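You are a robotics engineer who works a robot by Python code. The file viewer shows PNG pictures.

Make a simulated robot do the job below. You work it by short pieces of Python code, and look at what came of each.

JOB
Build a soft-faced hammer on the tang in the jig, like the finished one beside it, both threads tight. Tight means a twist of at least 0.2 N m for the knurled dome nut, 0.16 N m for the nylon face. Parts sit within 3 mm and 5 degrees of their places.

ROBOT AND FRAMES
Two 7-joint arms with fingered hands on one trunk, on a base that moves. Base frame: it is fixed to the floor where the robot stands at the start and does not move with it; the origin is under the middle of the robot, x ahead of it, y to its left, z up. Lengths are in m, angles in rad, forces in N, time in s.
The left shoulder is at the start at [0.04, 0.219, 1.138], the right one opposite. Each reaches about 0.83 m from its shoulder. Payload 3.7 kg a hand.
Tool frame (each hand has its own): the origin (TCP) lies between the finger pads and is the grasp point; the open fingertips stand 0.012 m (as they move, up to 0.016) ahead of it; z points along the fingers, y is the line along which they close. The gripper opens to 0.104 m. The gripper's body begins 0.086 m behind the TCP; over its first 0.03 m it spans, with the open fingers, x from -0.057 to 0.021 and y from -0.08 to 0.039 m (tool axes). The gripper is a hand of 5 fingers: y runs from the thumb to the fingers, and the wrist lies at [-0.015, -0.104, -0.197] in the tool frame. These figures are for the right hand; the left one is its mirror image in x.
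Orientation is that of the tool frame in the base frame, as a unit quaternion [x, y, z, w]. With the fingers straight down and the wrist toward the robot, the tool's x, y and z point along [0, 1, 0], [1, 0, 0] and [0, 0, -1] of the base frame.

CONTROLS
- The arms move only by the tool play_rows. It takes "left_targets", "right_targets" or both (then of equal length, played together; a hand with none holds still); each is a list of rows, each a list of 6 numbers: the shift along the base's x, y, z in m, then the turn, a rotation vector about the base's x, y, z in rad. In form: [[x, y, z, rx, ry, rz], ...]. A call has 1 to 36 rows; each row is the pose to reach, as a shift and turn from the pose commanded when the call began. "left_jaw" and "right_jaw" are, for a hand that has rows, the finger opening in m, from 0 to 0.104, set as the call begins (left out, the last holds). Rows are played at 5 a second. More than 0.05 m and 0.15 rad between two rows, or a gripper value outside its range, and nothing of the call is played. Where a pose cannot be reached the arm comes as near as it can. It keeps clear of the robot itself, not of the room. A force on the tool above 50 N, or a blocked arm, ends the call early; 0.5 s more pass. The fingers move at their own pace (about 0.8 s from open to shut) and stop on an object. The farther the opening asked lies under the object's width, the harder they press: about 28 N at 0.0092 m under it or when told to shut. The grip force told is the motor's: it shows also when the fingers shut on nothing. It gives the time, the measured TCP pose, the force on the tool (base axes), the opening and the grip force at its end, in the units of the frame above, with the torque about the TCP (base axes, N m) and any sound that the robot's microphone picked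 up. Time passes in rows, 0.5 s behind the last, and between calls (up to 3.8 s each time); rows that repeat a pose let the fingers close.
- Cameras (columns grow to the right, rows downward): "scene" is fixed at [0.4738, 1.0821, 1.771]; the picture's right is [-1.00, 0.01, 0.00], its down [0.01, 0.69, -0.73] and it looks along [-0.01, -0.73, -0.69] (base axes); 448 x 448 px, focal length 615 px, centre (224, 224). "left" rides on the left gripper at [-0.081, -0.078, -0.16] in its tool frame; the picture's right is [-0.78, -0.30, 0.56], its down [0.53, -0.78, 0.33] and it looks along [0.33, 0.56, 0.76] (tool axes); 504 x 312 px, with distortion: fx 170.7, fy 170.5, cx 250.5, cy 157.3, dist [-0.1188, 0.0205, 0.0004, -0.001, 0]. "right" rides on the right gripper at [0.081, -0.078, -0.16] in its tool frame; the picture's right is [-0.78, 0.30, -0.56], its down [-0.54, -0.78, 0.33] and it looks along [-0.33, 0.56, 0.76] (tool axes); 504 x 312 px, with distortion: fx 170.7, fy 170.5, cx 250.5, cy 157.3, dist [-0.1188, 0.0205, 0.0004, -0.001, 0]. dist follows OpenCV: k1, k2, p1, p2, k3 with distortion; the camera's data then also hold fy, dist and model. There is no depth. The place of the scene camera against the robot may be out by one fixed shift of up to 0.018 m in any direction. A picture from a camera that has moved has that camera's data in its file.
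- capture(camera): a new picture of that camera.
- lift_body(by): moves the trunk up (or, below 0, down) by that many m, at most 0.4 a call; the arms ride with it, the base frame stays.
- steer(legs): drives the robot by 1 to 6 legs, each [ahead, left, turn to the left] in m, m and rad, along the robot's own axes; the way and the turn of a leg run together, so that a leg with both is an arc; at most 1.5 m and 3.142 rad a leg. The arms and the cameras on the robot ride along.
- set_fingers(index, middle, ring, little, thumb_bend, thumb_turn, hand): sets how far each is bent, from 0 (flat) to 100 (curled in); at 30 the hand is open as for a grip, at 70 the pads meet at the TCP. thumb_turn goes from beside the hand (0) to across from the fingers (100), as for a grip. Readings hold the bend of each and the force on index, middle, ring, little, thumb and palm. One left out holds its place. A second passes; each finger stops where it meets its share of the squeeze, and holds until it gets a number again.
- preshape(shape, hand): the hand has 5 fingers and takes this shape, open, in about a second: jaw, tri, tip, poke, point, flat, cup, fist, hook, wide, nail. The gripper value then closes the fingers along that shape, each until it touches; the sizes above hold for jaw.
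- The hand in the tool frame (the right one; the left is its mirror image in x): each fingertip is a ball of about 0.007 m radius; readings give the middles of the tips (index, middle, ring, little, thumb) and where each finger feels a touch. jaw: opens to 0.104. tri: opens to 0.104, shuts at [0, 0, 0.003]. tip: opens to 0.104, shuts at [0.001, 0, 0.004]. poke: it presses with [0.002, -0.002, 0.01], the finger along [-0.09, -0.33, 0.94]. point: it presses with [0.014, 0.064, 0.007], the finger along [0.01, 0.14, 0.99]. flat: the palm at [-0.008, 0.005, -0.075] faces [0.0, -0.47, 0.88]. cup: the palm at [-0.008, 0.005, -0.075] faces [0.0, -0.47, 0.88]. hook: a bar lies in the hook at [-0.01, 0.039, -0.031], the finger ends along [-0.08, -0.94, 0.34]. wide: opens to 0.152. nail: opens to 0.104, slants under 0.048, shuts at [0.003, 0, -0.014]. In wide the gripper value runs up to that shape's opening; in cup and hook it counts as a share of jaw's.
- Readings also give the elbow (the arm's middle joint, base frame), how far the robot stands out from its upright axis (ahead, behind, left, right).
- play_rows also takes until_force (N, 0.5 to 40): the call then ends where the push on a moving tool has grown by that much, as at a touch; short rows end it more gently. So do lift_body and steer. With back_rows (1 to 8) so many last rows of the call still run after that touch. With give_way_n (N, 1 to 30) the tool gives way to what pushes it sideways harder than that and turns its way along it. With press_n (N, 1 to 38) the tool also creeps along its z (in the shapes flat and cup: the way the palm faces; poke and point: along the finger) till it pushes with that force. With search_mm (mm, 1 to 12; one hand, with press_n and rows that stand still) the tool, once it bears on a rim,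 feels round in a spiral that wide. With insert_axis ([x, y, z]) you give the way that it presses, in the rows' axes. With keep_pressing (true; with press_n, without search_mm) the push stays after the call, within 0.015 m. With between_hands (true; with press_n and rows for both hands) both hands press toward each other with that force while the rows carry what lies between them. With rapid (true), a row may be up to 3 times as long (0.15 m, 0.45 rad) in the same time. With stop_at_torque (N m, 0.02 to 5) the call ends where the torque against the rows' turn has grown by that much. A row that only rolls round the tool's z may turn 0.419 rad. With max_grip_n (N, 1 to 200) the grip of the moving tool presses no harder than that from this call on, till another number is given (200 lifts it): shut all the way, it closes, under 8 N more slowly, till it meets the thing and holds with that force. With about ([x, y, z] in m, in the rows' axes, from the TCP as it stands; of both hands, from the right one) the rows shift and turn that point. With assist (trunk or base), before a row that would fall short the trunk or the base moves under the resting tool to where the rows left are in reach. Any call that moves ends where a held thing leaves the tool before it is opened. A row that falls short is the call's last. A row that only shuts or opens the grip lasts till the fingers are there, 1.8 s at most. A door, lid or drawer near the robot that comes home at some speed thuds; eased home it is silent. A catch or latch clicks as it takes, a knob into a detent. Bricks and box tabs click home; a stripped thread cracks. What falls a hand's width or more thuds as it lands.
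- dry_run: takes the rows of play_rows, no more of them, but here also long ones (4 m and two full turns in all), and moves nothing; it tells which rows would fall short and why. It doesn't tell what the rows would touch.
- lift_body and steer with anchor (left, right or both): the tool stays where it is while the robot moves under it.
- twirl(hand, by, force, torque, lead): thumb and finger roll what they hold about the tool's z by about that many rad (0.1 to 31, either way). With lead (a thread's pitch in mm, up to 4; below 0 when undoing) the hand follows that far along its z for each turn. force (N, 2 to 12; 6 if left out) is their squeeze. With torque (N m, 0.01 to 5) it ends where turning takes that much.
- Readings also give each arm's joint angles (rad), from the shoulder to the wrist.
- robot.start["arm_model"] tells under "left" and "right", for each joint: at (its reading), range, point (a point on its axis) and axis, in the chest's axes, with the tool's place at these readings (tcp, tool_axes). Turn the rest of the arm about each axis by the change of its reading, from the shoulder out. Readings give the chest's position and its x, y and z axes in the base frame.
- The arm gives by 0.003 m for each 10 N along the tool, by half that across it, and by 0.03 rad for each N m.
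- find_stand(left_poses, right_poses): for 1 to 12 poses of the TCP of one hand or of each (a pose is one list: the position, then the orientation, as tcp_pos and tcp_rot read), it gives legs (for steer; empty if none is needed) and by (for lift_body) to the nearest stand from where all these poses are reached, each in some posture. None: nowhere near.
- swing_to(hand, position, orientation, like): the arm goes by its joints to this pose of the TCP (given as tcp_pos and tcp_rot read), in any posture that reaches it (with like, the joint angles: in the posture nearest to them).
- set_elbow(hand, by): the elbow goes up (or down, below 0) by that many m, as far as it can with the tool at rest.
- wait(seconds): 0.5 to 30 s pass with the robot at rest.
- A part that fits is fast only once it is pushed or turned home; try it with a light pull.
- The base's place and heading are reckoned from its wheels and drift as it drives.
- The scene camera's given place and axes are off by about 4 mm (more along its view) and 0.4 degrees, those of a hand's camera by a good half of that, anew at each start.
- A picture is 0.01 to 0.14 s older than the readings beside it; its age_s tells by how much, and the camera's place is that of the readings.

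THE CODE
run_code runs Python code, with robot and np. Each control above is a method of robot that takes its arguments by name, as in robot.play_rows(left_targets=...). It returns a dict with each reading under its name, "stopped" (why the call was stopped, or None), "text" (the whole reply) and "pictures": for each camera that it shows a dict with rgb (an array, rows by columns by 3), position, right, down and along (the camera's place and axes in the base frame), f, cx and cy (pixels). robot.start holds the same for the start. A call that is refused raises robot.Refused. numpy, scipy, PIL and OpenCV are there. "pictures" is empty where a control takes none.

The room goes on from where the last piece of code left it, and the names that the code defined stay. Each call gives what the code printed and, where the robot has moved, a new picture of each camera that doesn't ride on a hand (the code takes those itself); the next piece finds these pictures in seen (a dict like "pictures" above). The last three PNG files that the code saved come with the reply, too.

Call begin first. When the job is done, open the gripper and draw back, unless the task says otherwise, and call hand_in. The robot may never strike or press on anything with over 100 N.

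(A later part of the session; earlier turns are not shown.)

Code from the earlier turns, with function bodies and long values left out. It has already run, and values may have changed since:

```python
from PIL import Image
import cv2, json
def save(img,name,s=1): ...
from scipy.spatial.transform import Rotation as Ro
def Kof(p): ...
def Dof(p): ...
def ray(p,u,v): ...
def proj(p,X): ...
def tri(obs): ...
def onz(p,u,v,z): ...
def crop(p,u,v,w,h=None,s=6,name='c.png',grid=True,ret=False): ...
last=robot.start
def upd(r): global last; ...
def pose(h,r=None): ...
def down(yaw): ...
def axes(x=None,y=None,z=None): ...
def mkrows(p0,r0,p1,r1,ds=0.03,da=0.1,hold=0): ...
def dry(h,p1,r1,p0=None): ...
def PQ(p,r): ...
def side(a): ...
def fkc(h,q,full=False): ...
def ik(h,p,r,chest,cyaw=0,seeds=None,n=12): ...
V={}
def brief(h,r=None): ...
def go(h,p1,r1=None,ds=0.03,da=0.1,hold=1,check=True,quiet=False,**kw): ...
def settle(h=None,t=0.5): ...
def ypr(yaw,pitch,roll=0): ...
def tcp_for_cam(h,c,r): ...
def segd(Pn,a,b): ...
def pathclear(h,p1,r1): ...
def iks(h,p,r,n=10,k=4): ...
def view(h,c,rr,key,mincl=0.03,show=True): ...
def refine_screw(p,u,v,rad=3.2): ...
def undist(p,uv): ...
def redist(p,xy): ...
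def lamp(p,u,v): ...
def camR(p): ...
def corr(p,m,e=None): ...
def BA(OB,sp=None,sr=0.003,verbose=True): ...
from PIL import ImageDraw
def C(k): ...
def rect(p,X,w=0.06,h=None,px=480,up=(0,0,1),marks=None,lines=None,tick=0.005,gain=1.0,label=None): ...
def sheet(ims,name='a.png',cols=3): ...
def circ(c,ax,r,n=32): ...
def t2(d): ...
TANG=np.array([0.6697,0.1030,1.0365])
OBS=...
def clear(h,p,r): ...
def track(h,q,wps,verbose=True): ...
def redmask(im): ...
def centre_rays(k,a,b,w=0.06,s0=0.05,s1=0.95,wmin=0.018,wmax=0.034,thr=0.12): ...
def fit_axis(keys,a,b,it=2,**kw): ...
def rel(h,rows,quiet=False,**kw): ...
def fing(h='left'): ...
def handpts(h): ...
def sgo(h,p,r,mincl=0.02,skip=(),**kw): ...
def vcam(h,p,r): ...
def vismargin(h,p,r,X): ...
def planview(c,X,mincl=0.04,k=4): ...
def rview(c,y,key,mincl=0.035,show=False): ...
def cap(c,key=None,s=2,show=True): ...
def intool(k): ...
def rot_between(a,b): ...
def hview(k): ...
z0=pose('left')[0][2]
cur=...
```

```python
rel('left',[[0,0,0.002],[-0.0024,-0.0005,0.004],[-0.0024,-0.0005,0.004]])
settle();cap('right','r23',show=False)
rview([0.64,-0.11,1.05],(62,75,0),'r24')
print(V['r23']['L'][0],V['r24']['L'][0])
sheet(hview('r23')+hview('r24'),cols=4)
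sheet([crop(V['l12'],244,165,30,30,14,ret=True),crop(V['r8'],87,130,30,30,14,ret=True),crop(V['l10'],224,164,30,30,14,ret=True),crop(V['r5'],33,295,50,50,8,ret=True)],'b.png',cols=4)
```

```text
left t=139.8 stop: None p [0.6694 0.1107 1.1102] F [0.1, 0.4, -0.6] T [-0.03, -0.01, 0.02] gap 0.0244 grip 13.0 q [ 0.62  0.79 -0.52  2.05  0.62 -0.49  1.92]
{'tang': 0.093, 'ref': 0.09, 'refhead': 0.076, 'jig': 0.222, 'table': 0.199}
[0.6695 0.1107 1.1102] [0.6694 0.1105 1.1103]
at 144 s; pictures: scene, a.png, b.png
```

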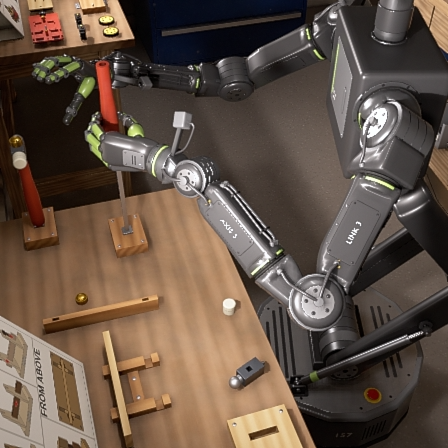

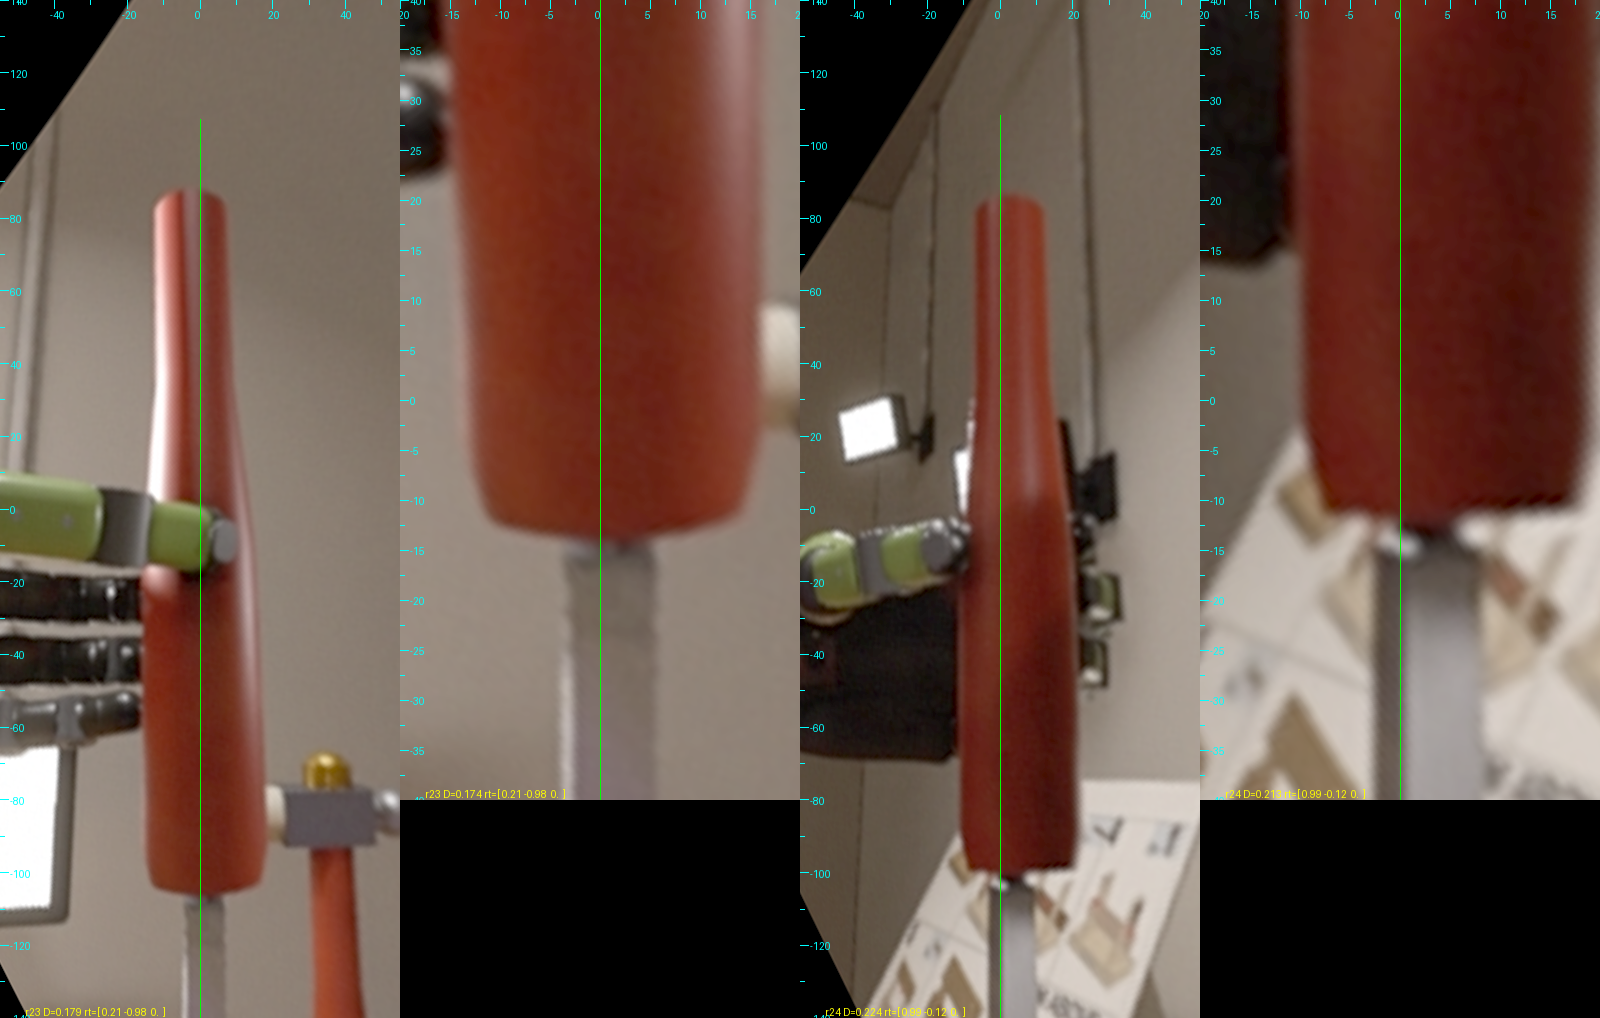

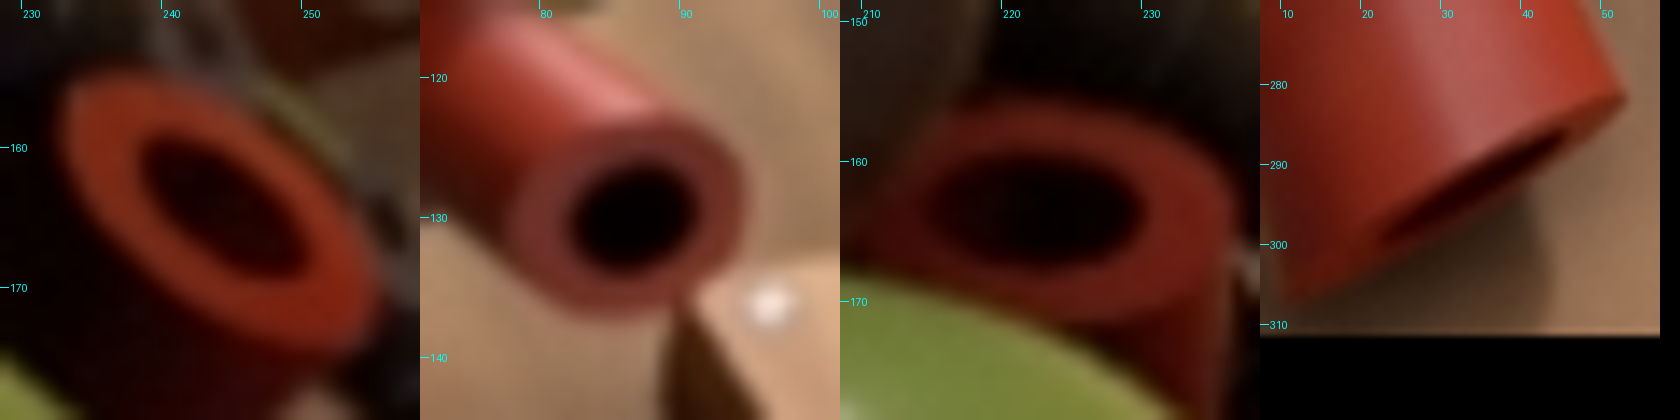

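```python
def adj(h,d,rot=(0,0,0),about=None,n=2):
    rv=np.array(rot,float);d=np.array(d,float)
    if about is not None:
        v=pose(h)[0]-np.array(about);d=d+Ro.from_rotvec(rv).apply(v)-v
    return rel(h,[list(np.r_[d,rv]*(i+1)/n) for i in range(n)]+[list(np.r_[d,rv])])
adj('left',[-0.002,0.0002,0],rot_between(np.array([-1.7,4.3,190]),[0,0,1]).as_rotvec(),about=TANG-[0,0,0.007])
cap('right','r25',show=False)
def zv(k,c=None): return rect(k,TANG-[0,0,0.008] if c is None else c,0.04,0.04,800,marks=[],gain=1.6,tick=0.001)
sheet([hview('r25')[0],zv('r25')],cols=4)
```

```text
left t=144.5 stop: None p [0.667  0.1085 1.11  ] F [-1.0, 0.6, -0.6] T [0.03, -0.01, -0.02] gap 0.0236 grip 12.0 q [ 0.63  0.8  -0.52  2.07  0.62 -0.53  1.92]
at 145 s; pictures: scene, a.png
```

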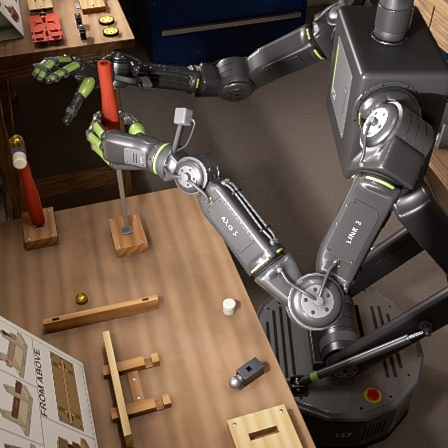

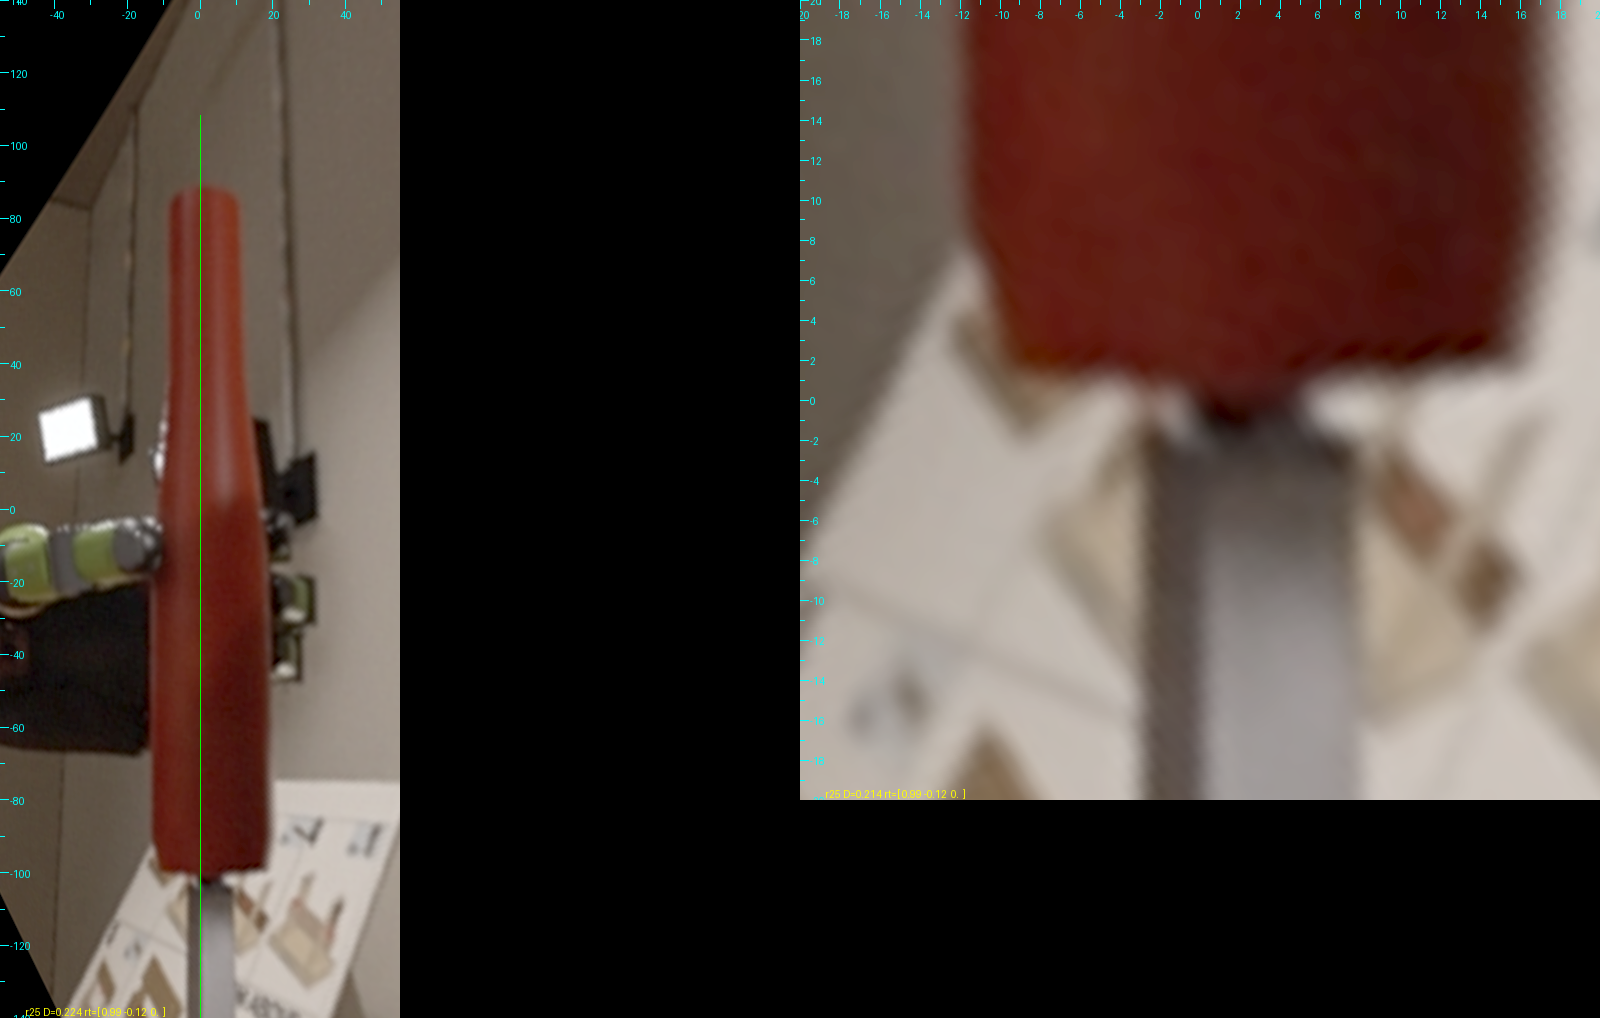

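```python
cur=np.zeros(2)
for tgt in [(0,0),(0,0.0008),(0,-0.0008),(0,0.0016)]:
    d=np.array(tgt)-cur;cur=np.array(tgt)
    if np.any(d): rel('left',[[0,0,0.0025],[*d,0.003],[*d,0.003]],quiet=True)
    r=rel('left',[[0,0,-0.002*i] for i in range(1,11)],until_force=3)
    if pose('left')[0][2]<1.1: print('in',tgt);break
fing();cap('right','r26',show=False);sheet([hview('r26')[0],zv('r26')],cols=4)
```

```text
left t=146.0 stop: stopped in row 5 (left hand): the force on the tool changed by as much as was asked; the commanded pose now lies on the row's line, as far along as the tool got p [0.6687 0.1084 1.1061] F [0.6, -0.5, 1.4] T [0.04, 0.01, -0.01] gap 0.0243 grip 13.3 q [ 0.62  0.79 -0.52  2.06  0.62 -0.52  1.92]
left t=148.0 stop: stopped in row 3 (left hand): the force on the tool changed by as much as was asked; the commanded pose now lies on the row's line, as far along as the tool got p [0.6684 0.1087 1.1073] F [-0.3, 0.0, 1.5] T [0.0, -0.02, -0.04] gap 0.0249 grip 10.3 q [ 0.62  0.8  -0.52  2.06  0.62 -0.52  1.91]
left t=150.2 stop: stopped in row 4 (left hand): the force on the tool changed by as much as was asked; the commanded pose now lies on the row's line, as far along as the tool got p [0.6677 0.1085 1.1055] F [1.0, -0.1, 0.1] T [0.01, 0.0, 0.0] gap 0.0244 grip 13.1 q [ 0.62  0.79 -0.52  2.06  0.62 -0.52  1.91]
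left t=153.4 stop: None p [0.6667 0.111  1.0883] F [-0.6, 0.1, -0.7] T [0.02, -0.02, -0.01] gap 0.0244 grip 13.1 q [ 0.57  0.79 -0.51  2.06  0.6  -0.48  1.9 ]
in (0, 0.0016)
bend [60.0, 60.0, 62.0, 64.0, 61.0, 100.0] forces [7.6, 3.9, 1.8, 0.1, 13.7, 0.0] gap 0.0244 grip 13.1
   tips [[-0.0069, 0.0201, 0.0038], [0.0112, 0.0204, 0.004], [0.0277, 0.0183, 0.0001], [0.0425, 0.0176, -0.0121], [-0.0014, -0.0196, 0.0036]]
   touch [[-0.007, 0.0163, 0.0034], [0.0108, 0.0156, 0.0038], [0.0275, 0.0136, 0.0032], None, [-0.0004, -0.0143, 0.0033]]
at 153 s; pictures: scene, a.png
```

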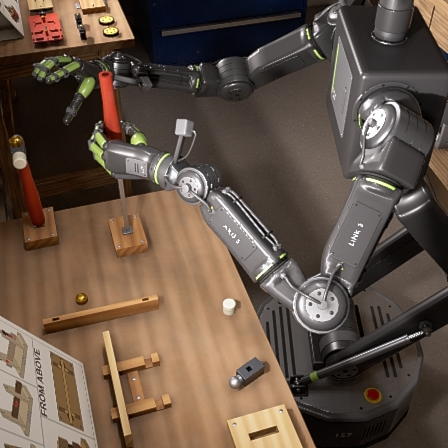

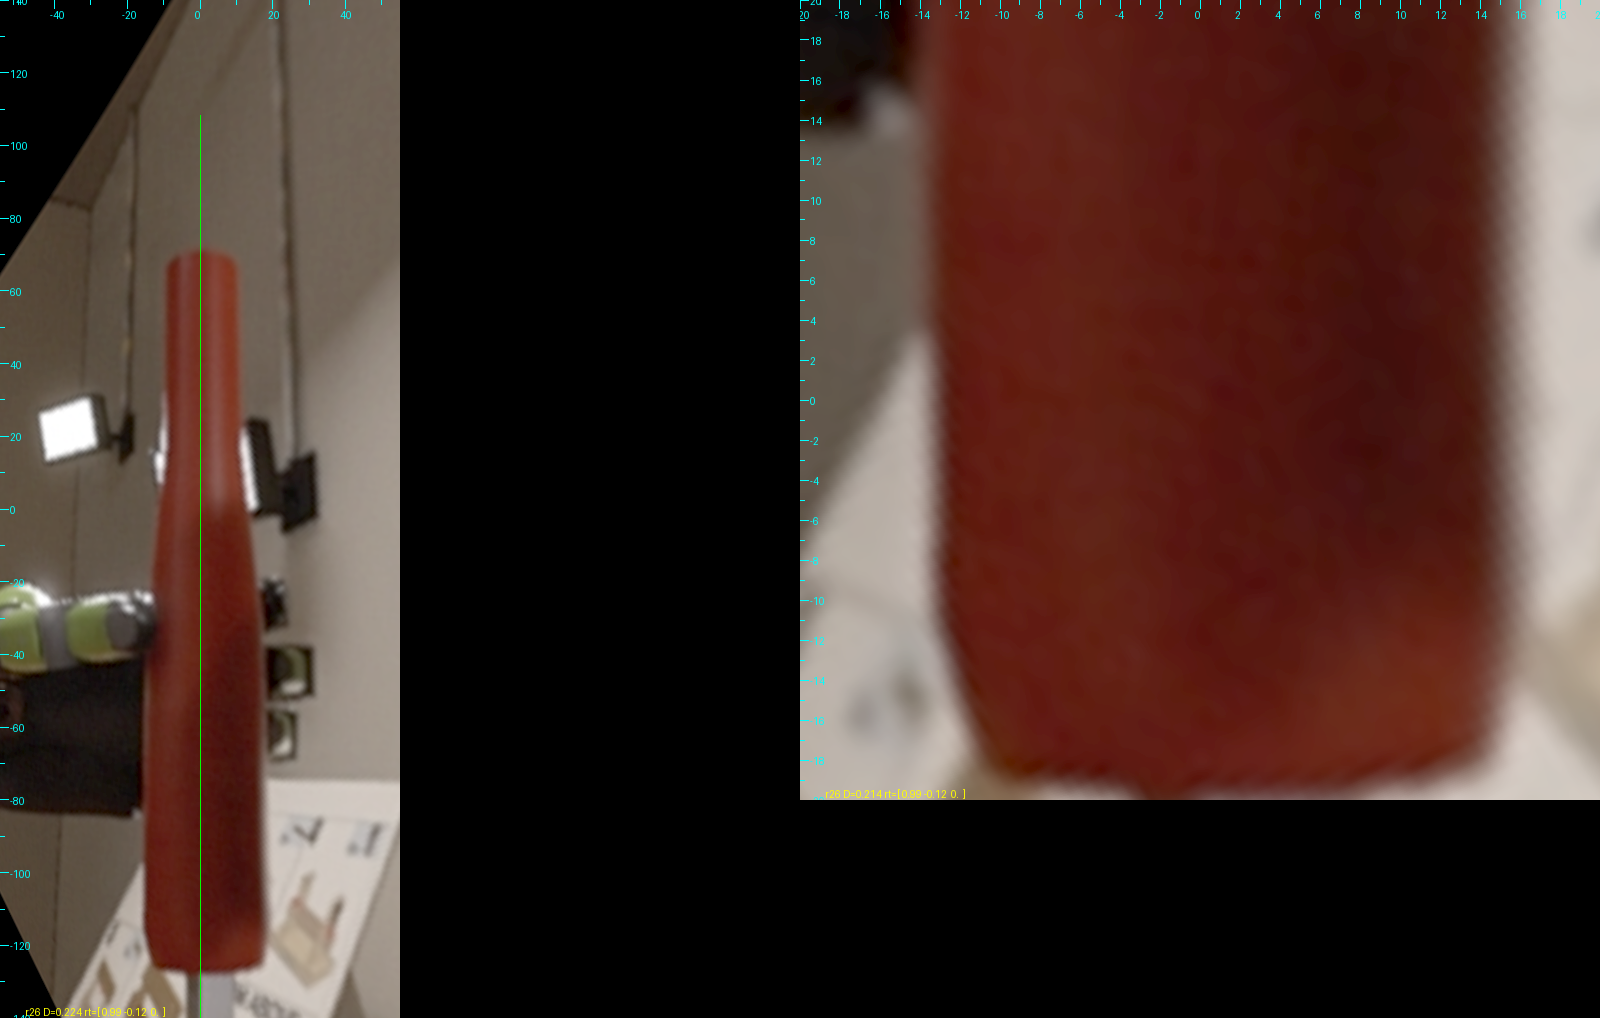

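```python
rel('left',[[0.0005*min(i,1),0,-0.005*i] for i in range(1,23)],until_force=4);fing();print(last['left_elbow'])
def wrist(h): 
    p,r=pose(h);return p+r.apply([0.015*(1 if h=='left' else -1),-0.104,-0.197])
print(wrist('left'))
```

```text
left t=158.2 stop: None p [0.6671 0.1096 0.9803] F [-0.7, -0.2, -1.5] T [0.02, 0.01, 0.04] gap 0.0243 grip 13.0 q [ 0.36  0.73 -0.55  1.9   0.51 -0.2   1.78]
bend [60.0, 61.0, 62.0, 64.0, 61.0, 100.0] forces [7.1, 3.6, 1.7, 0.0, 12.6, 0.0] gap 0.0243 grip 13.0
   tips [[-0.0061, 0.0197, 0.0039], [0.0112, 0.0204, 0.004], [0.0276, 0.0181, -0.0004], [0.0425, 0.0176, -0.0121], [-0.0004, -0.0205, 0.003]]
   touch [[-0.0061, 0.0158, 0.004], [0.0106, 0.016, 0.0038], [0.0265, 0.0134, 0.0031], None, [-0.0003, -0.0153, 0.0034]]
[0.2594, 0.4257, 0.9186]
[0.5034 0.2607 0.9664]
at 158 s; pictures: scene
```

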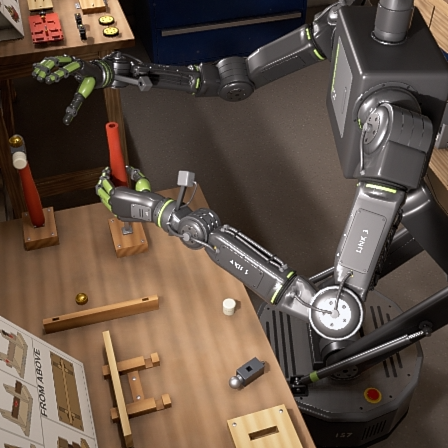

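```python
upd(robot.set_elbow(hand='left',by=0.06));brief('left');print(last['left_elbow'])
rel('left',[[0,0,-0.005*i] for i in range(1,15)],until_force=4);print(last['left_elbow'],wrist('left'))
rel('left',[[0,0,-0.002*i] for i in range(1,16)],until_force=4);fing();print(last['left_elbow'],wrist('left'))
settle('left');print(last['left_mean force'])
```

```text
left t=159.6 stop: None p [0.6674 0.1096 0.9805] F [0.2, 0.6, -1.2] T [0.05, -0.01, 0.01] gap 0.0243 grip 12.5 q [ 0.54  0.88 -0.83  1.9  -0.44 -0.2   2.88]
[0.2795, 0.4548, 0.9627]
left t=162.8 stop: None p [0.6676 0.1101 0.9087] F [-0.5, 0.3, -0.8] T [-0.02, -0.01, 0.0] gap 0.0248 grip 14.1 q [ 0.3   0.69 -0.63  1.74 -0.47 -0.01  2.69]
[0.2479, 0.4094, 0.9099] [0.5039 0.2612 0.8948]
left t=165.7 stop: stopped in row 12 (left hand): the force on the tool changed by as much as was asked; the commanded pose now lies on the row's line, as far along as the tool got p [0.6677 0.1105 0.8913] F [-0.3, -0.5, 2.0] T [0.01, -0.06, 0.02] gap 0.0244 grip 13.4 q [ 0.27  0.64 -0.59  1.69 -0.48  0.04  2.65]
bend [60.0, 60.0, 62.0, 64.0, 61.0, 100.0] forces [7.8, 3.8, 1.4, 0.0, 12.8, 0.0] gap 0.0244 grip 13.4
   tips [[-0.0061, 0.0197, 0.0039], [0.011, 0.0198, 0.0036], [0.0275, 0.0186, 0.0006], [0.0425, 0.0176, -0.0121], [-0.0002, -0.0185, 0.0028]]
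   touch [[-0.006, 0.0162, 0.0043], [0.0107, 0.0147, 0.0038], [0.0271, 0.0121, 0.0032], None, [-0.0008, -0.0139, 0.0029]]
[0.2423, 0.4011, 0.8966] [0.5038 0.2615 0.8768]
left t=166.2 stop: None p [0.6676 0.1106 0.8913] F [0.1, -0.1, 2.5] T [0.02, -0.03, 0.0] gap 0.0245 grip 14.3 q [ 0.27  0.64 -0.59  1.69 -0.48  0.04  2.65]
[-0.13, -0.16, 1.77]
at 166 s; pictures: scene
```

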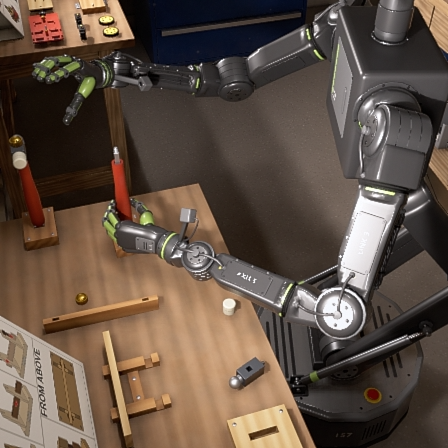

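```python
HELD=[]
OBS['tang']=([0.6697,0.103,0.8],[0.6697,0.103,1.037],0.015)
rel('left',[[0,0,0]]*4,jaw=0.06)
p,r=pose('left');zb=r.apply([0,0,-1]);zb[2]=0
rel('left',[list(zb*0.01*i+[0,0,0.005*i]) for i in range(1,8)])
sgo('left',[0.61,0.26,1.03],side(-70))
settle();cap('left','l25');cap('right','r27')
sheet([rect('r27',TANG-[0,0,0.02],0.08,0.08,600,gain=1.5),rect('l25',TANG-[0,0,0.11],0.15,0.3,400,gain=1.2)])
```

```text
left t=168.0 stop: None p [0.6676 0.1108 0.8908] F [0.0, -0.1, -0.2] T [-0.01, -0.01, 0.01] gap 0.0612 grip 0.0 q [ 0.27  0.64 -0.59  1.69 -0.48  0.04  2.65]
left t=169.8 stop: None p [0.6431 0.1764 0.927 ] F [-0.4, 0.2, 0.1] T [0.02, -0.01, 0.03] gap 0.0612 grip 0.0 q [ 0.17  0.86 -0.48  1.82 -0.37  0.09  2.7 ]
{'tang': 0.075, 'ref': 0.182, 'refhead': 0.158, 'jig': 0.088, 'table': 0.085}
left t=171.4 stop: None p [0.6094 0.2608 1.0312] F [0.9, -0.7, -0.3] T [0.01, 0.01, 0.03] gap 0.0612 grip 0.1 q [-0.07  1.26 -0.14  2.    0.09  0.13  2.67]
    err mm [-0.6  0.8  1.2] deg [ 0.22 -0.25  0.1 ]
at 172 s; pictures: scene, l25.png, r27.png, a.png
```

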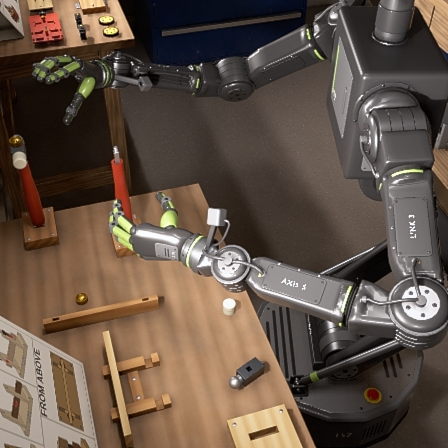

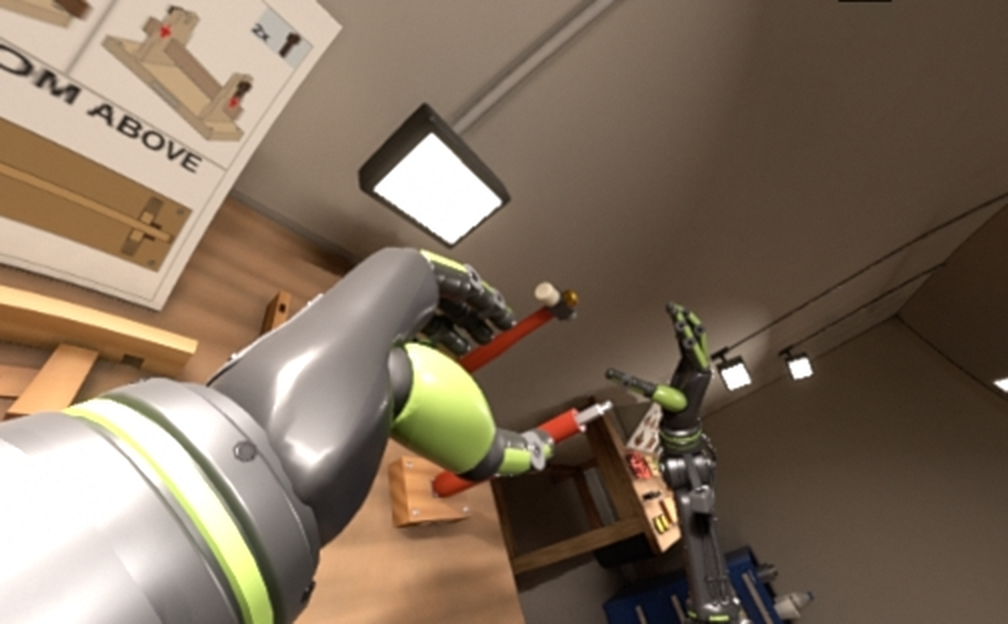

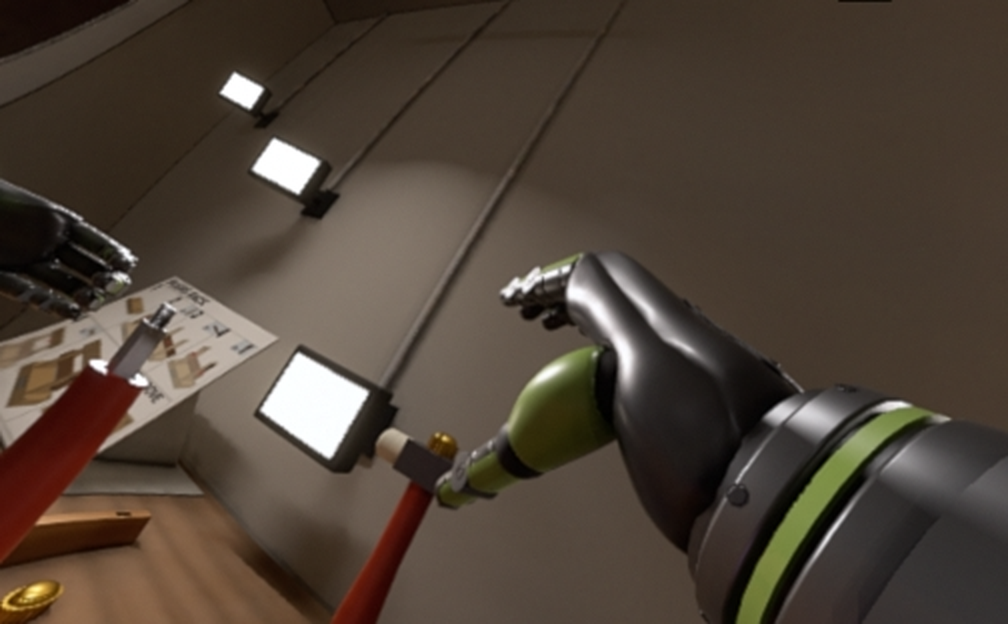

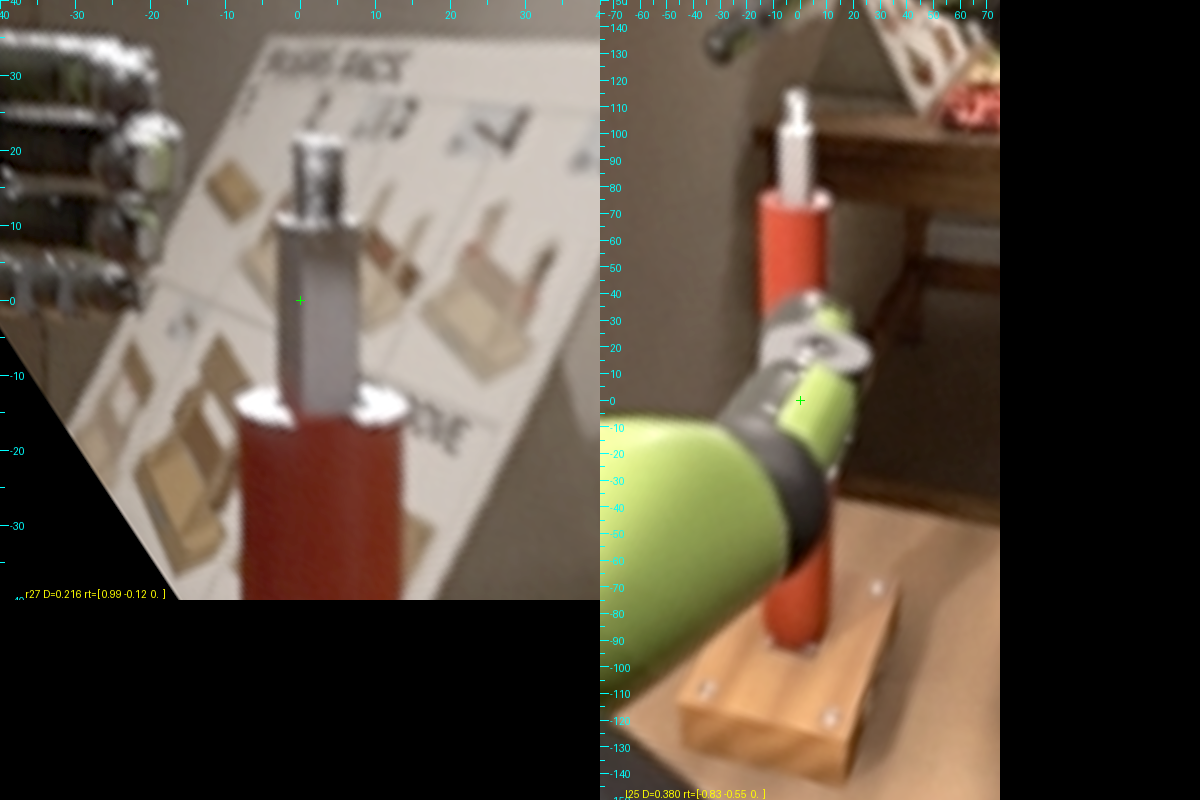

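```python
pp=np.array([0.53,0.45,0.99]);rr=down(-40)
print(pathclear('left',pp,rr),dry('left',pp,rr))
iks('left',pp,rr)
for y in (-46,-90,-120,-150):
    print(y);iks('left',[0.42,0.455,0.80],down(y),k=3)
for y in (17,-163):
    print('T',y);iks('left',[0.67,0.103,1.05],down(y),k=3)
```

```text
{'tang': 0.155, 'ref': 0.261, 'refhead': 0.222, 'jig': 0.205, 'table': 0.186} every row is in reach
left fingertips at the last pose, as now bent (base frame): [[0.557, 0.419, 0.985], [0.567, 0.433, 0.985], [0.579, 0.445, 0.989], [0.59, 0.455, 1.001], [0.503, 0.473, 0.986]]
   0.69 [-0.06  1.44  0.32  1.7   1.84 -1.31 -0.61] elbow [0.18 0.53 1.11]
   0.67 [ 0.08  1.9  -0.27  1.7  -0.77  0.89  2.26] elbow [0.17 0.52 1.24]
   0.51 [ 2.19  0.11  2.03  1.7  -1.69 -1.48 -2.34] elbow [0.42 0.27 1.32]
   0.48 [-0.21  1.48  0.43  1.7  -1.26  1.27  2.52] elbow [0.17 0.54 1.12]
-46
   0.69 [ 0.14  1.84 -0.97  1.82 -0.33  0.48  1.42] elbow [0.16 0.53 1.21]
   0.60 [-0.55  0.88  0.65  1.82 -1.59  1.33  2.13] elbow [0.07 0.47 0.97]
   0.60 [-0.55  0.89  0.65  1.82  1.56 -1.33 -1.02] elbow [0.07 0.47 0.97]
-90
   0.82 [ 0.29  1.57 -0.79  1.56 -0.86  1.19  1.25] elbow [0.18 0.54 1.14]
   0.68 [-0.47  1.51  0.04  1.56 -0.94  1.24  1.29] elbow [0.17 0.54 1.12]
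   0.57 [-0.35  1.31  0.15  1.56  1.97 -1.43 -1.74] elbow [0.15 0.53 1.06]
-120
   0.49 [ 0.94  1.43 -1.34  1.47 -1.05  1.52  0.96] elbow [0.21 0.53 1.11]
   0.45 [ 0.7   1.41 -1.05  1.47  2.04 -1.56 -2.16] elbow [0.21 0.53 1.1 ]
   0.41 [ 1.64  0.18  2.16  1.47  1.1   1.56 -0.44] elbow [0.47 0.29 1.16]
-150
   0.42 [ 1.59  0.02  2.09  1.49  0.99  1.48 -0.8 ] elbow [0.48 0.24 1.14]
   0.32 [ 1.23  1.33 -1.64  1.49 -1.22  1.68  0.64] elbow [0.25 0.52 1.11]
   0.30 [ 1.12  1.33 -1.5   1.49  1.89 -1.71 -2.49] elbow [0.25 0.52 1.1 ]
T 17
   0.58 [ 2.01  0.47 -1.83  1.67 -1.83  1.42 -1.63] elbow [0.43 0.34 1.26]
   0.53 [ 1.95  0.48 -1.74  1.67  1.26 -1.48  1.49] elbow [0.43 0.35 1.25]
T -163
at 172 s; pictures: scene
```

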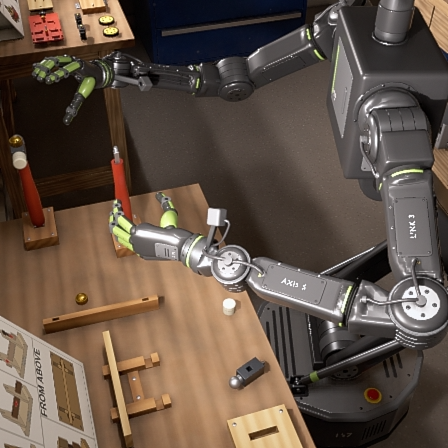

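```python
sgo('left',pp,rr);settle();cap('left','l26')
sgo('left',[0.49,0.44,0.90],down(-70));settle();cap('left','l27')
sgo('left',[0.44,0.47,0.88],down(-46));settle();cap('left','l28')
```

```text
{'tang': 0.155, 'ref': 0.261, 'refhead': 0.222, 'jig': 0.205, 'table': 0.186}
left t=177.0 stop: None p [0.5317 0.4477 0.9897] F [-0.1, 0.2, 0.1] T [0.01, 0.0, 0.01] gap 0.0612 grip 0.1 q [ 0.02  1.97 -0.26  1.7  -0.66  0.84  2.2 ]
    err mm [ 1.7 -2.3 -0.3] deg [-0.15  0.31 -0.2 ]
{'tang': 0.279, 'ref': 0.405, 'refhead': 0.365, 'jig': 0.262, 'table': 0.106}
left t=179.0 stop: None p [0.4885 0.4404 0.9017] F [-0.5, -1.3, -0.9] T [0.0, 0.03, -0.02] gap 0.0612 grip 0.0 q [-0.09  1.7  -0.18  1.64 -0.78  1.11  1.71]
    err mm [-1.5  0.4  1.7] deg [-0.09 -0.13  0.15]
{'tang': 0.293, 'ref': 0.421, 'refhead': 0.389, 'jig': 0.269, 'table': 0.086}
left t=181.1 stop: None p [0.4398 0.4703 0.8788] F [0.3, 0.2, 0.5] T [0.01, -0.03, 0.03] gap 0.0612 grip 0.1 q [ 0.25  1.97 -0.89  1.83 -0.41  0.66  1.62]
    err mm [-0.2  0.3 -1.2] deg [-0.04  0.11 -0.31]
at 182 s; pictures: scene, l26.png, l27.png, l28.png
```

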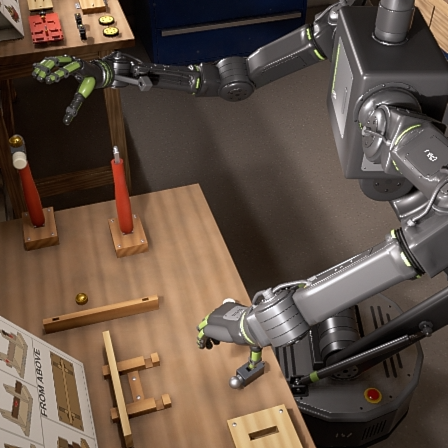

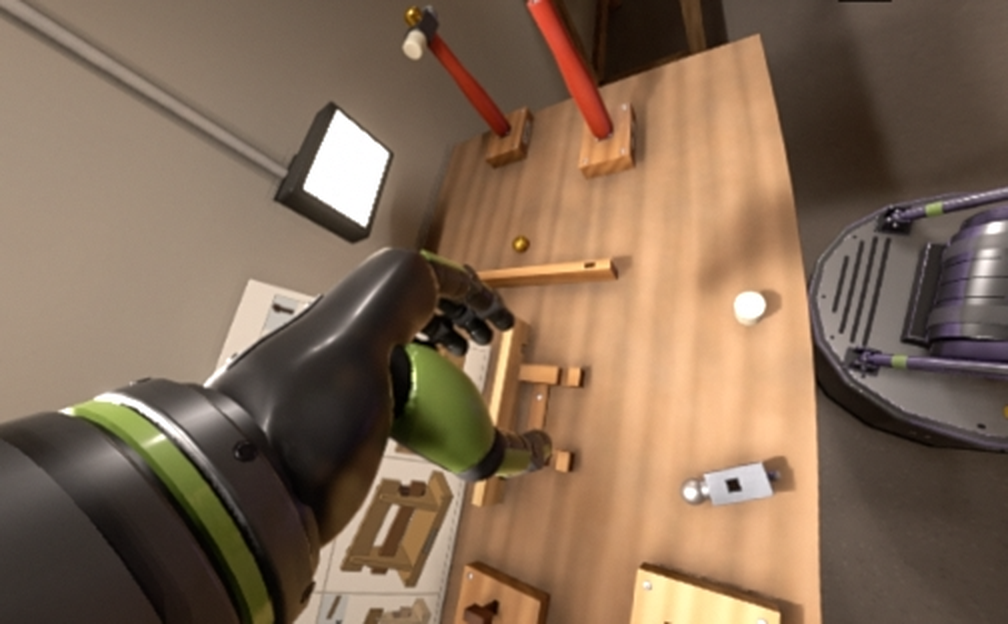

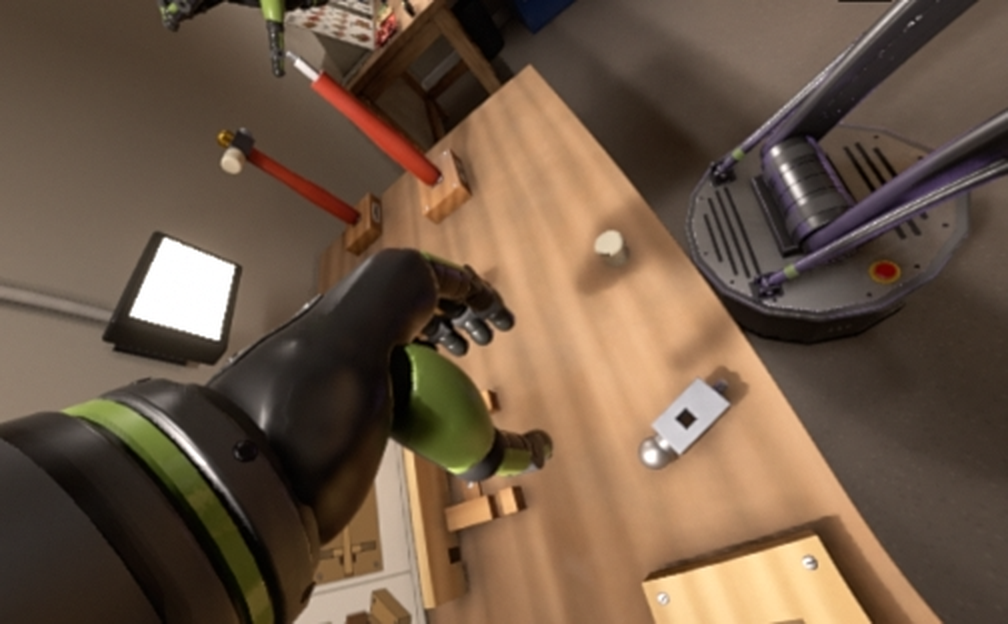

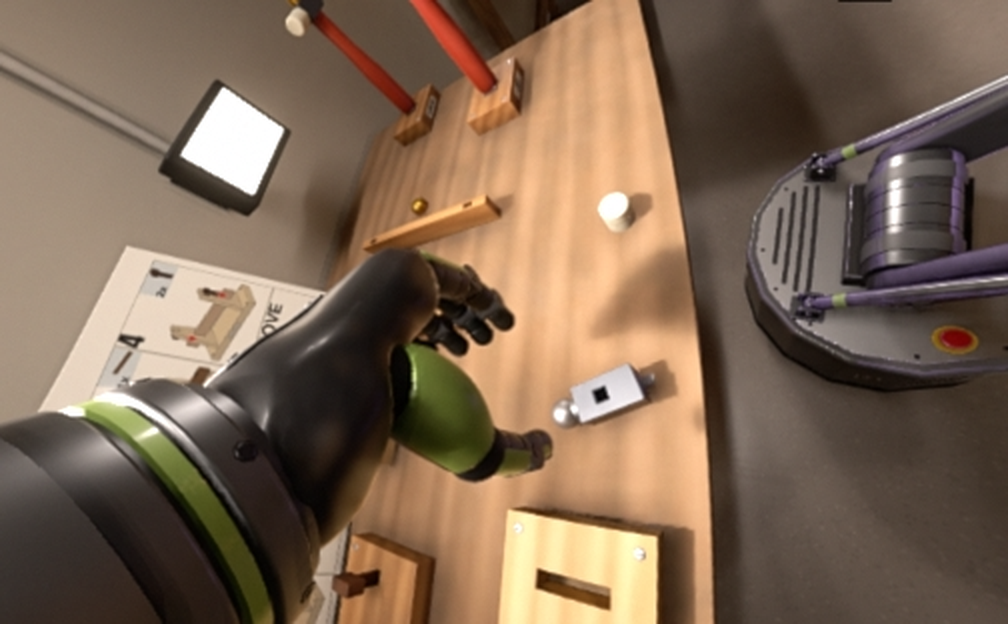

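```python
def ortho(k,X,w=0.08,yaw=0,px=520,gain=1.0,lines=None,tick=0.002,ex=None,ey=None,h=None):
    p=C(k) if isinstance(k,str) else k;X=np.array(X,float);a=np.radians(yaw)
    ex=np.array([np.cos(a),np.sin(a),0]) if ex is None else np.array(ex);ey=np.array([-np.sin(a),np.cos(a),0]) if ey is None else np.array(ey)
    s=px/w;H=int((h or w)*s);xx,yy=np.meshgrid((np.arange(px)-px/2+.5)/s,-(np.arange(H)-H/2+.5)/s)
    G_=X+xx[...,None]*ex+yy[...,None]*ey
    G_=G_-p['position']
    x=G_@p['right']/(G_@p['along']);y=G_@p['down']/(G_@p['along']);k1,k2,p1,p2,_=Dof(p);r2=x*x+y*y;f=1+k1*r2+k2*r2*r2
    u=(x*f+2*p1*x*y+p2*(r2+2*x*x))*p['f']+p['cx'];v=(y*f+p1*(r2+2*y*y)+2*p2*x*y)*p.get('fy',p['f'])+p['cy']
    im=cv2.remap(p['rgb'].astype(np.uint8),u.astype(np.float32),v.astype(np.float32),cv2.INTER_CUBIC)
    if gain!=1: im=(255*(im/255.)**(1/gain)).astype(np.uint8)
    im=Image.fromarray(im);d=ImageDraw.Draw(im)
    to=lambda Y:(px/2+(np.array(Y)-X)@ex*s,H/2-(np.array(Y)-X)@ey*s)
    for i in range(-60,61):
        t=i*tick*s;L_=9 if i%5==0 else 4
        d.line([(px/2+t,0),(px/2+t,L_)],fill=(0,255,255));d.line([(0,H/2-t),(L_,H/2-t)],fill=(0,255,255))
        if i%5==0: d.text((px/2+t-5,9),'%g'%round(i*tick*1000,1),fill=(0,255,255));d.text((10,H/2-t-5),'%g'%round(i*tick*1000,1),fill=(0,255,255))
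    d.line([(px/2-4,H/2),(px/2+4,H/2)],fill=(0,255,0));d.line([(px/2,H/2-4),(px/2,H/2+4)],fill=(0,255,0))
    for ln in lines or []: d.line([to(Y) for Y in ln],fill=(0,255,0))
    d.text((25,H-12),str(k) if isinstance(k,str) else '',fill=(255,255,0))
    return im
hole=t2(dict(l26=(733,485.5),l27=(686,418),l28=(600.5,395),l6=(586,551)))
hole=onz(C('l28'),600.5/2-.5,395/2-.5,0.806);print(hole)
sheet([ortho(k,hole,0.09,42) for k in ('l26','l27','l28')])
```

```text
[0.4134 0.4601 0.8073] [0.3 0.4 0.4 0.3]
[0.4138 0.4605 0.806 ]
at 182 s; pictures: a.png
```

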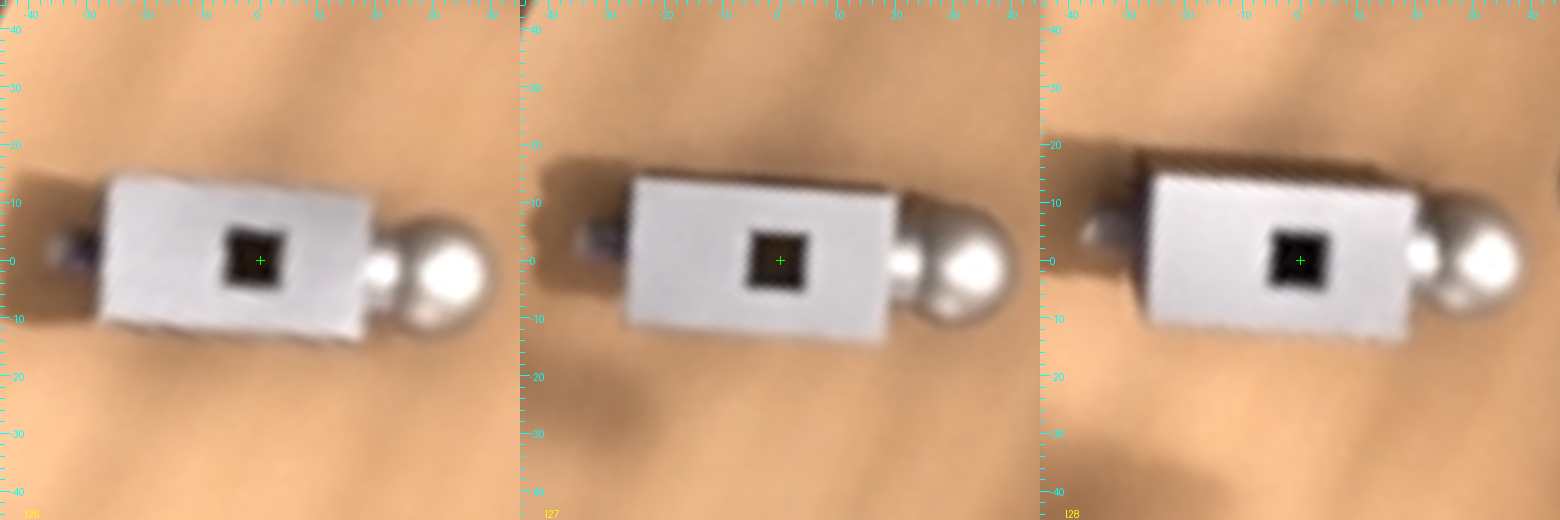

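```python
HY=38.1;hole=np.array([0.4135,0.4603,0.806])
def dryw(h,wps):
    p0,r0=pose(h);rows=[]
    pa,ra=p0,r0
    for p1,r1 in wps:
        for row in mkrows(pa,ra,np.array(p1),r1,0.08,0.25):
            rows.append([float(v) for v in np.r_[pa+row[:3]-p0,(Ro.from_rotvec(row[3:])*ra*r0.inv()).as_rotvec()]])
        pa,ra=np.array(p1),r1
    t=robot.dry_run(**{h+'_targets':rows})['text'];return len(rows),t.split('\n')[0]
g1=[hole[0],hole[1],0.80]
for pl in ([0.47,0.41],[0.50,0.39],[0.53,0.21]):
  for ye in (-140,-155):
    print(pl,ye,dryw('left',[(g1,down(HY-90)),([*g1[:2],0.85],down(HY-90)),([*pl,0.85],down(ye)),([*pl,0.80],down(ye))]))
  iks('left',[*pl,0.80],down(35),k=2)
print(t2(dict(l26=(576,377),l28=(495,208))) if 0 else '', onz(C('l26'),583/2,377/2,0.79),onz(C('l26'),573/2,461/2,0.79),onz(C('l26'),615/2,268/2,0.81),onz(C('l26'),642/2,566/2,0.80),onz(C('l26'),779/2,612/2,0.80))
```

```text
[0.47, 0.41] -140 (11, 'every row is in reach')
[0.47, 0.41] -155 (12, 'every row is in reach')
   0.26 [ 0.24  1.55 -0.84  2.26  0.44 -1.13  1.72] elbow [0.18 0.54 1.13]
   0.26 [-0.47  1.31  0.02  2.26  0.43 -1.24  1.46] elbow [0.14 0.53 1.06]
[0.5, 0.39] -140 (11, 'every row is in reach')
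[0.5, 0.39] -155 (12, 'every row is in reach')
   0.31 [ 0.27  1.38 -0.74  2.2   0.47 -1.26  1.59] elbow [0.19 0.53 1.08]
   0.31 [ 0.05  1.31 -0.48  2.2   0.45 -1.3   1.5 ] elbow [0.18 0.52 1.06]
[0.53, 0.21] -140 (11, 'every row is in reach')
[0.53, 0.21] -155 (12, 'every row is in reach')
   0.33 [ 1.43  0.79 -1.97  2.18 -2.51  1.58 -0.96] elbow [0.39 0.43 1.1 ]
   0.26 [ 0.99  0.84 -1.46  2.18  0.46 -1.75  1.9 ] elbow [0.35 0.44 1.02]
 [0.5767 0.4238 0.79  ] [0.5506 0.5089 0.79  ] [0.5806 0.2999 0.81  ] [0.4517 0.5573 0.8   ] [0.3545 0.5308 0.8   ]
at 182 s; pictures: scene
```

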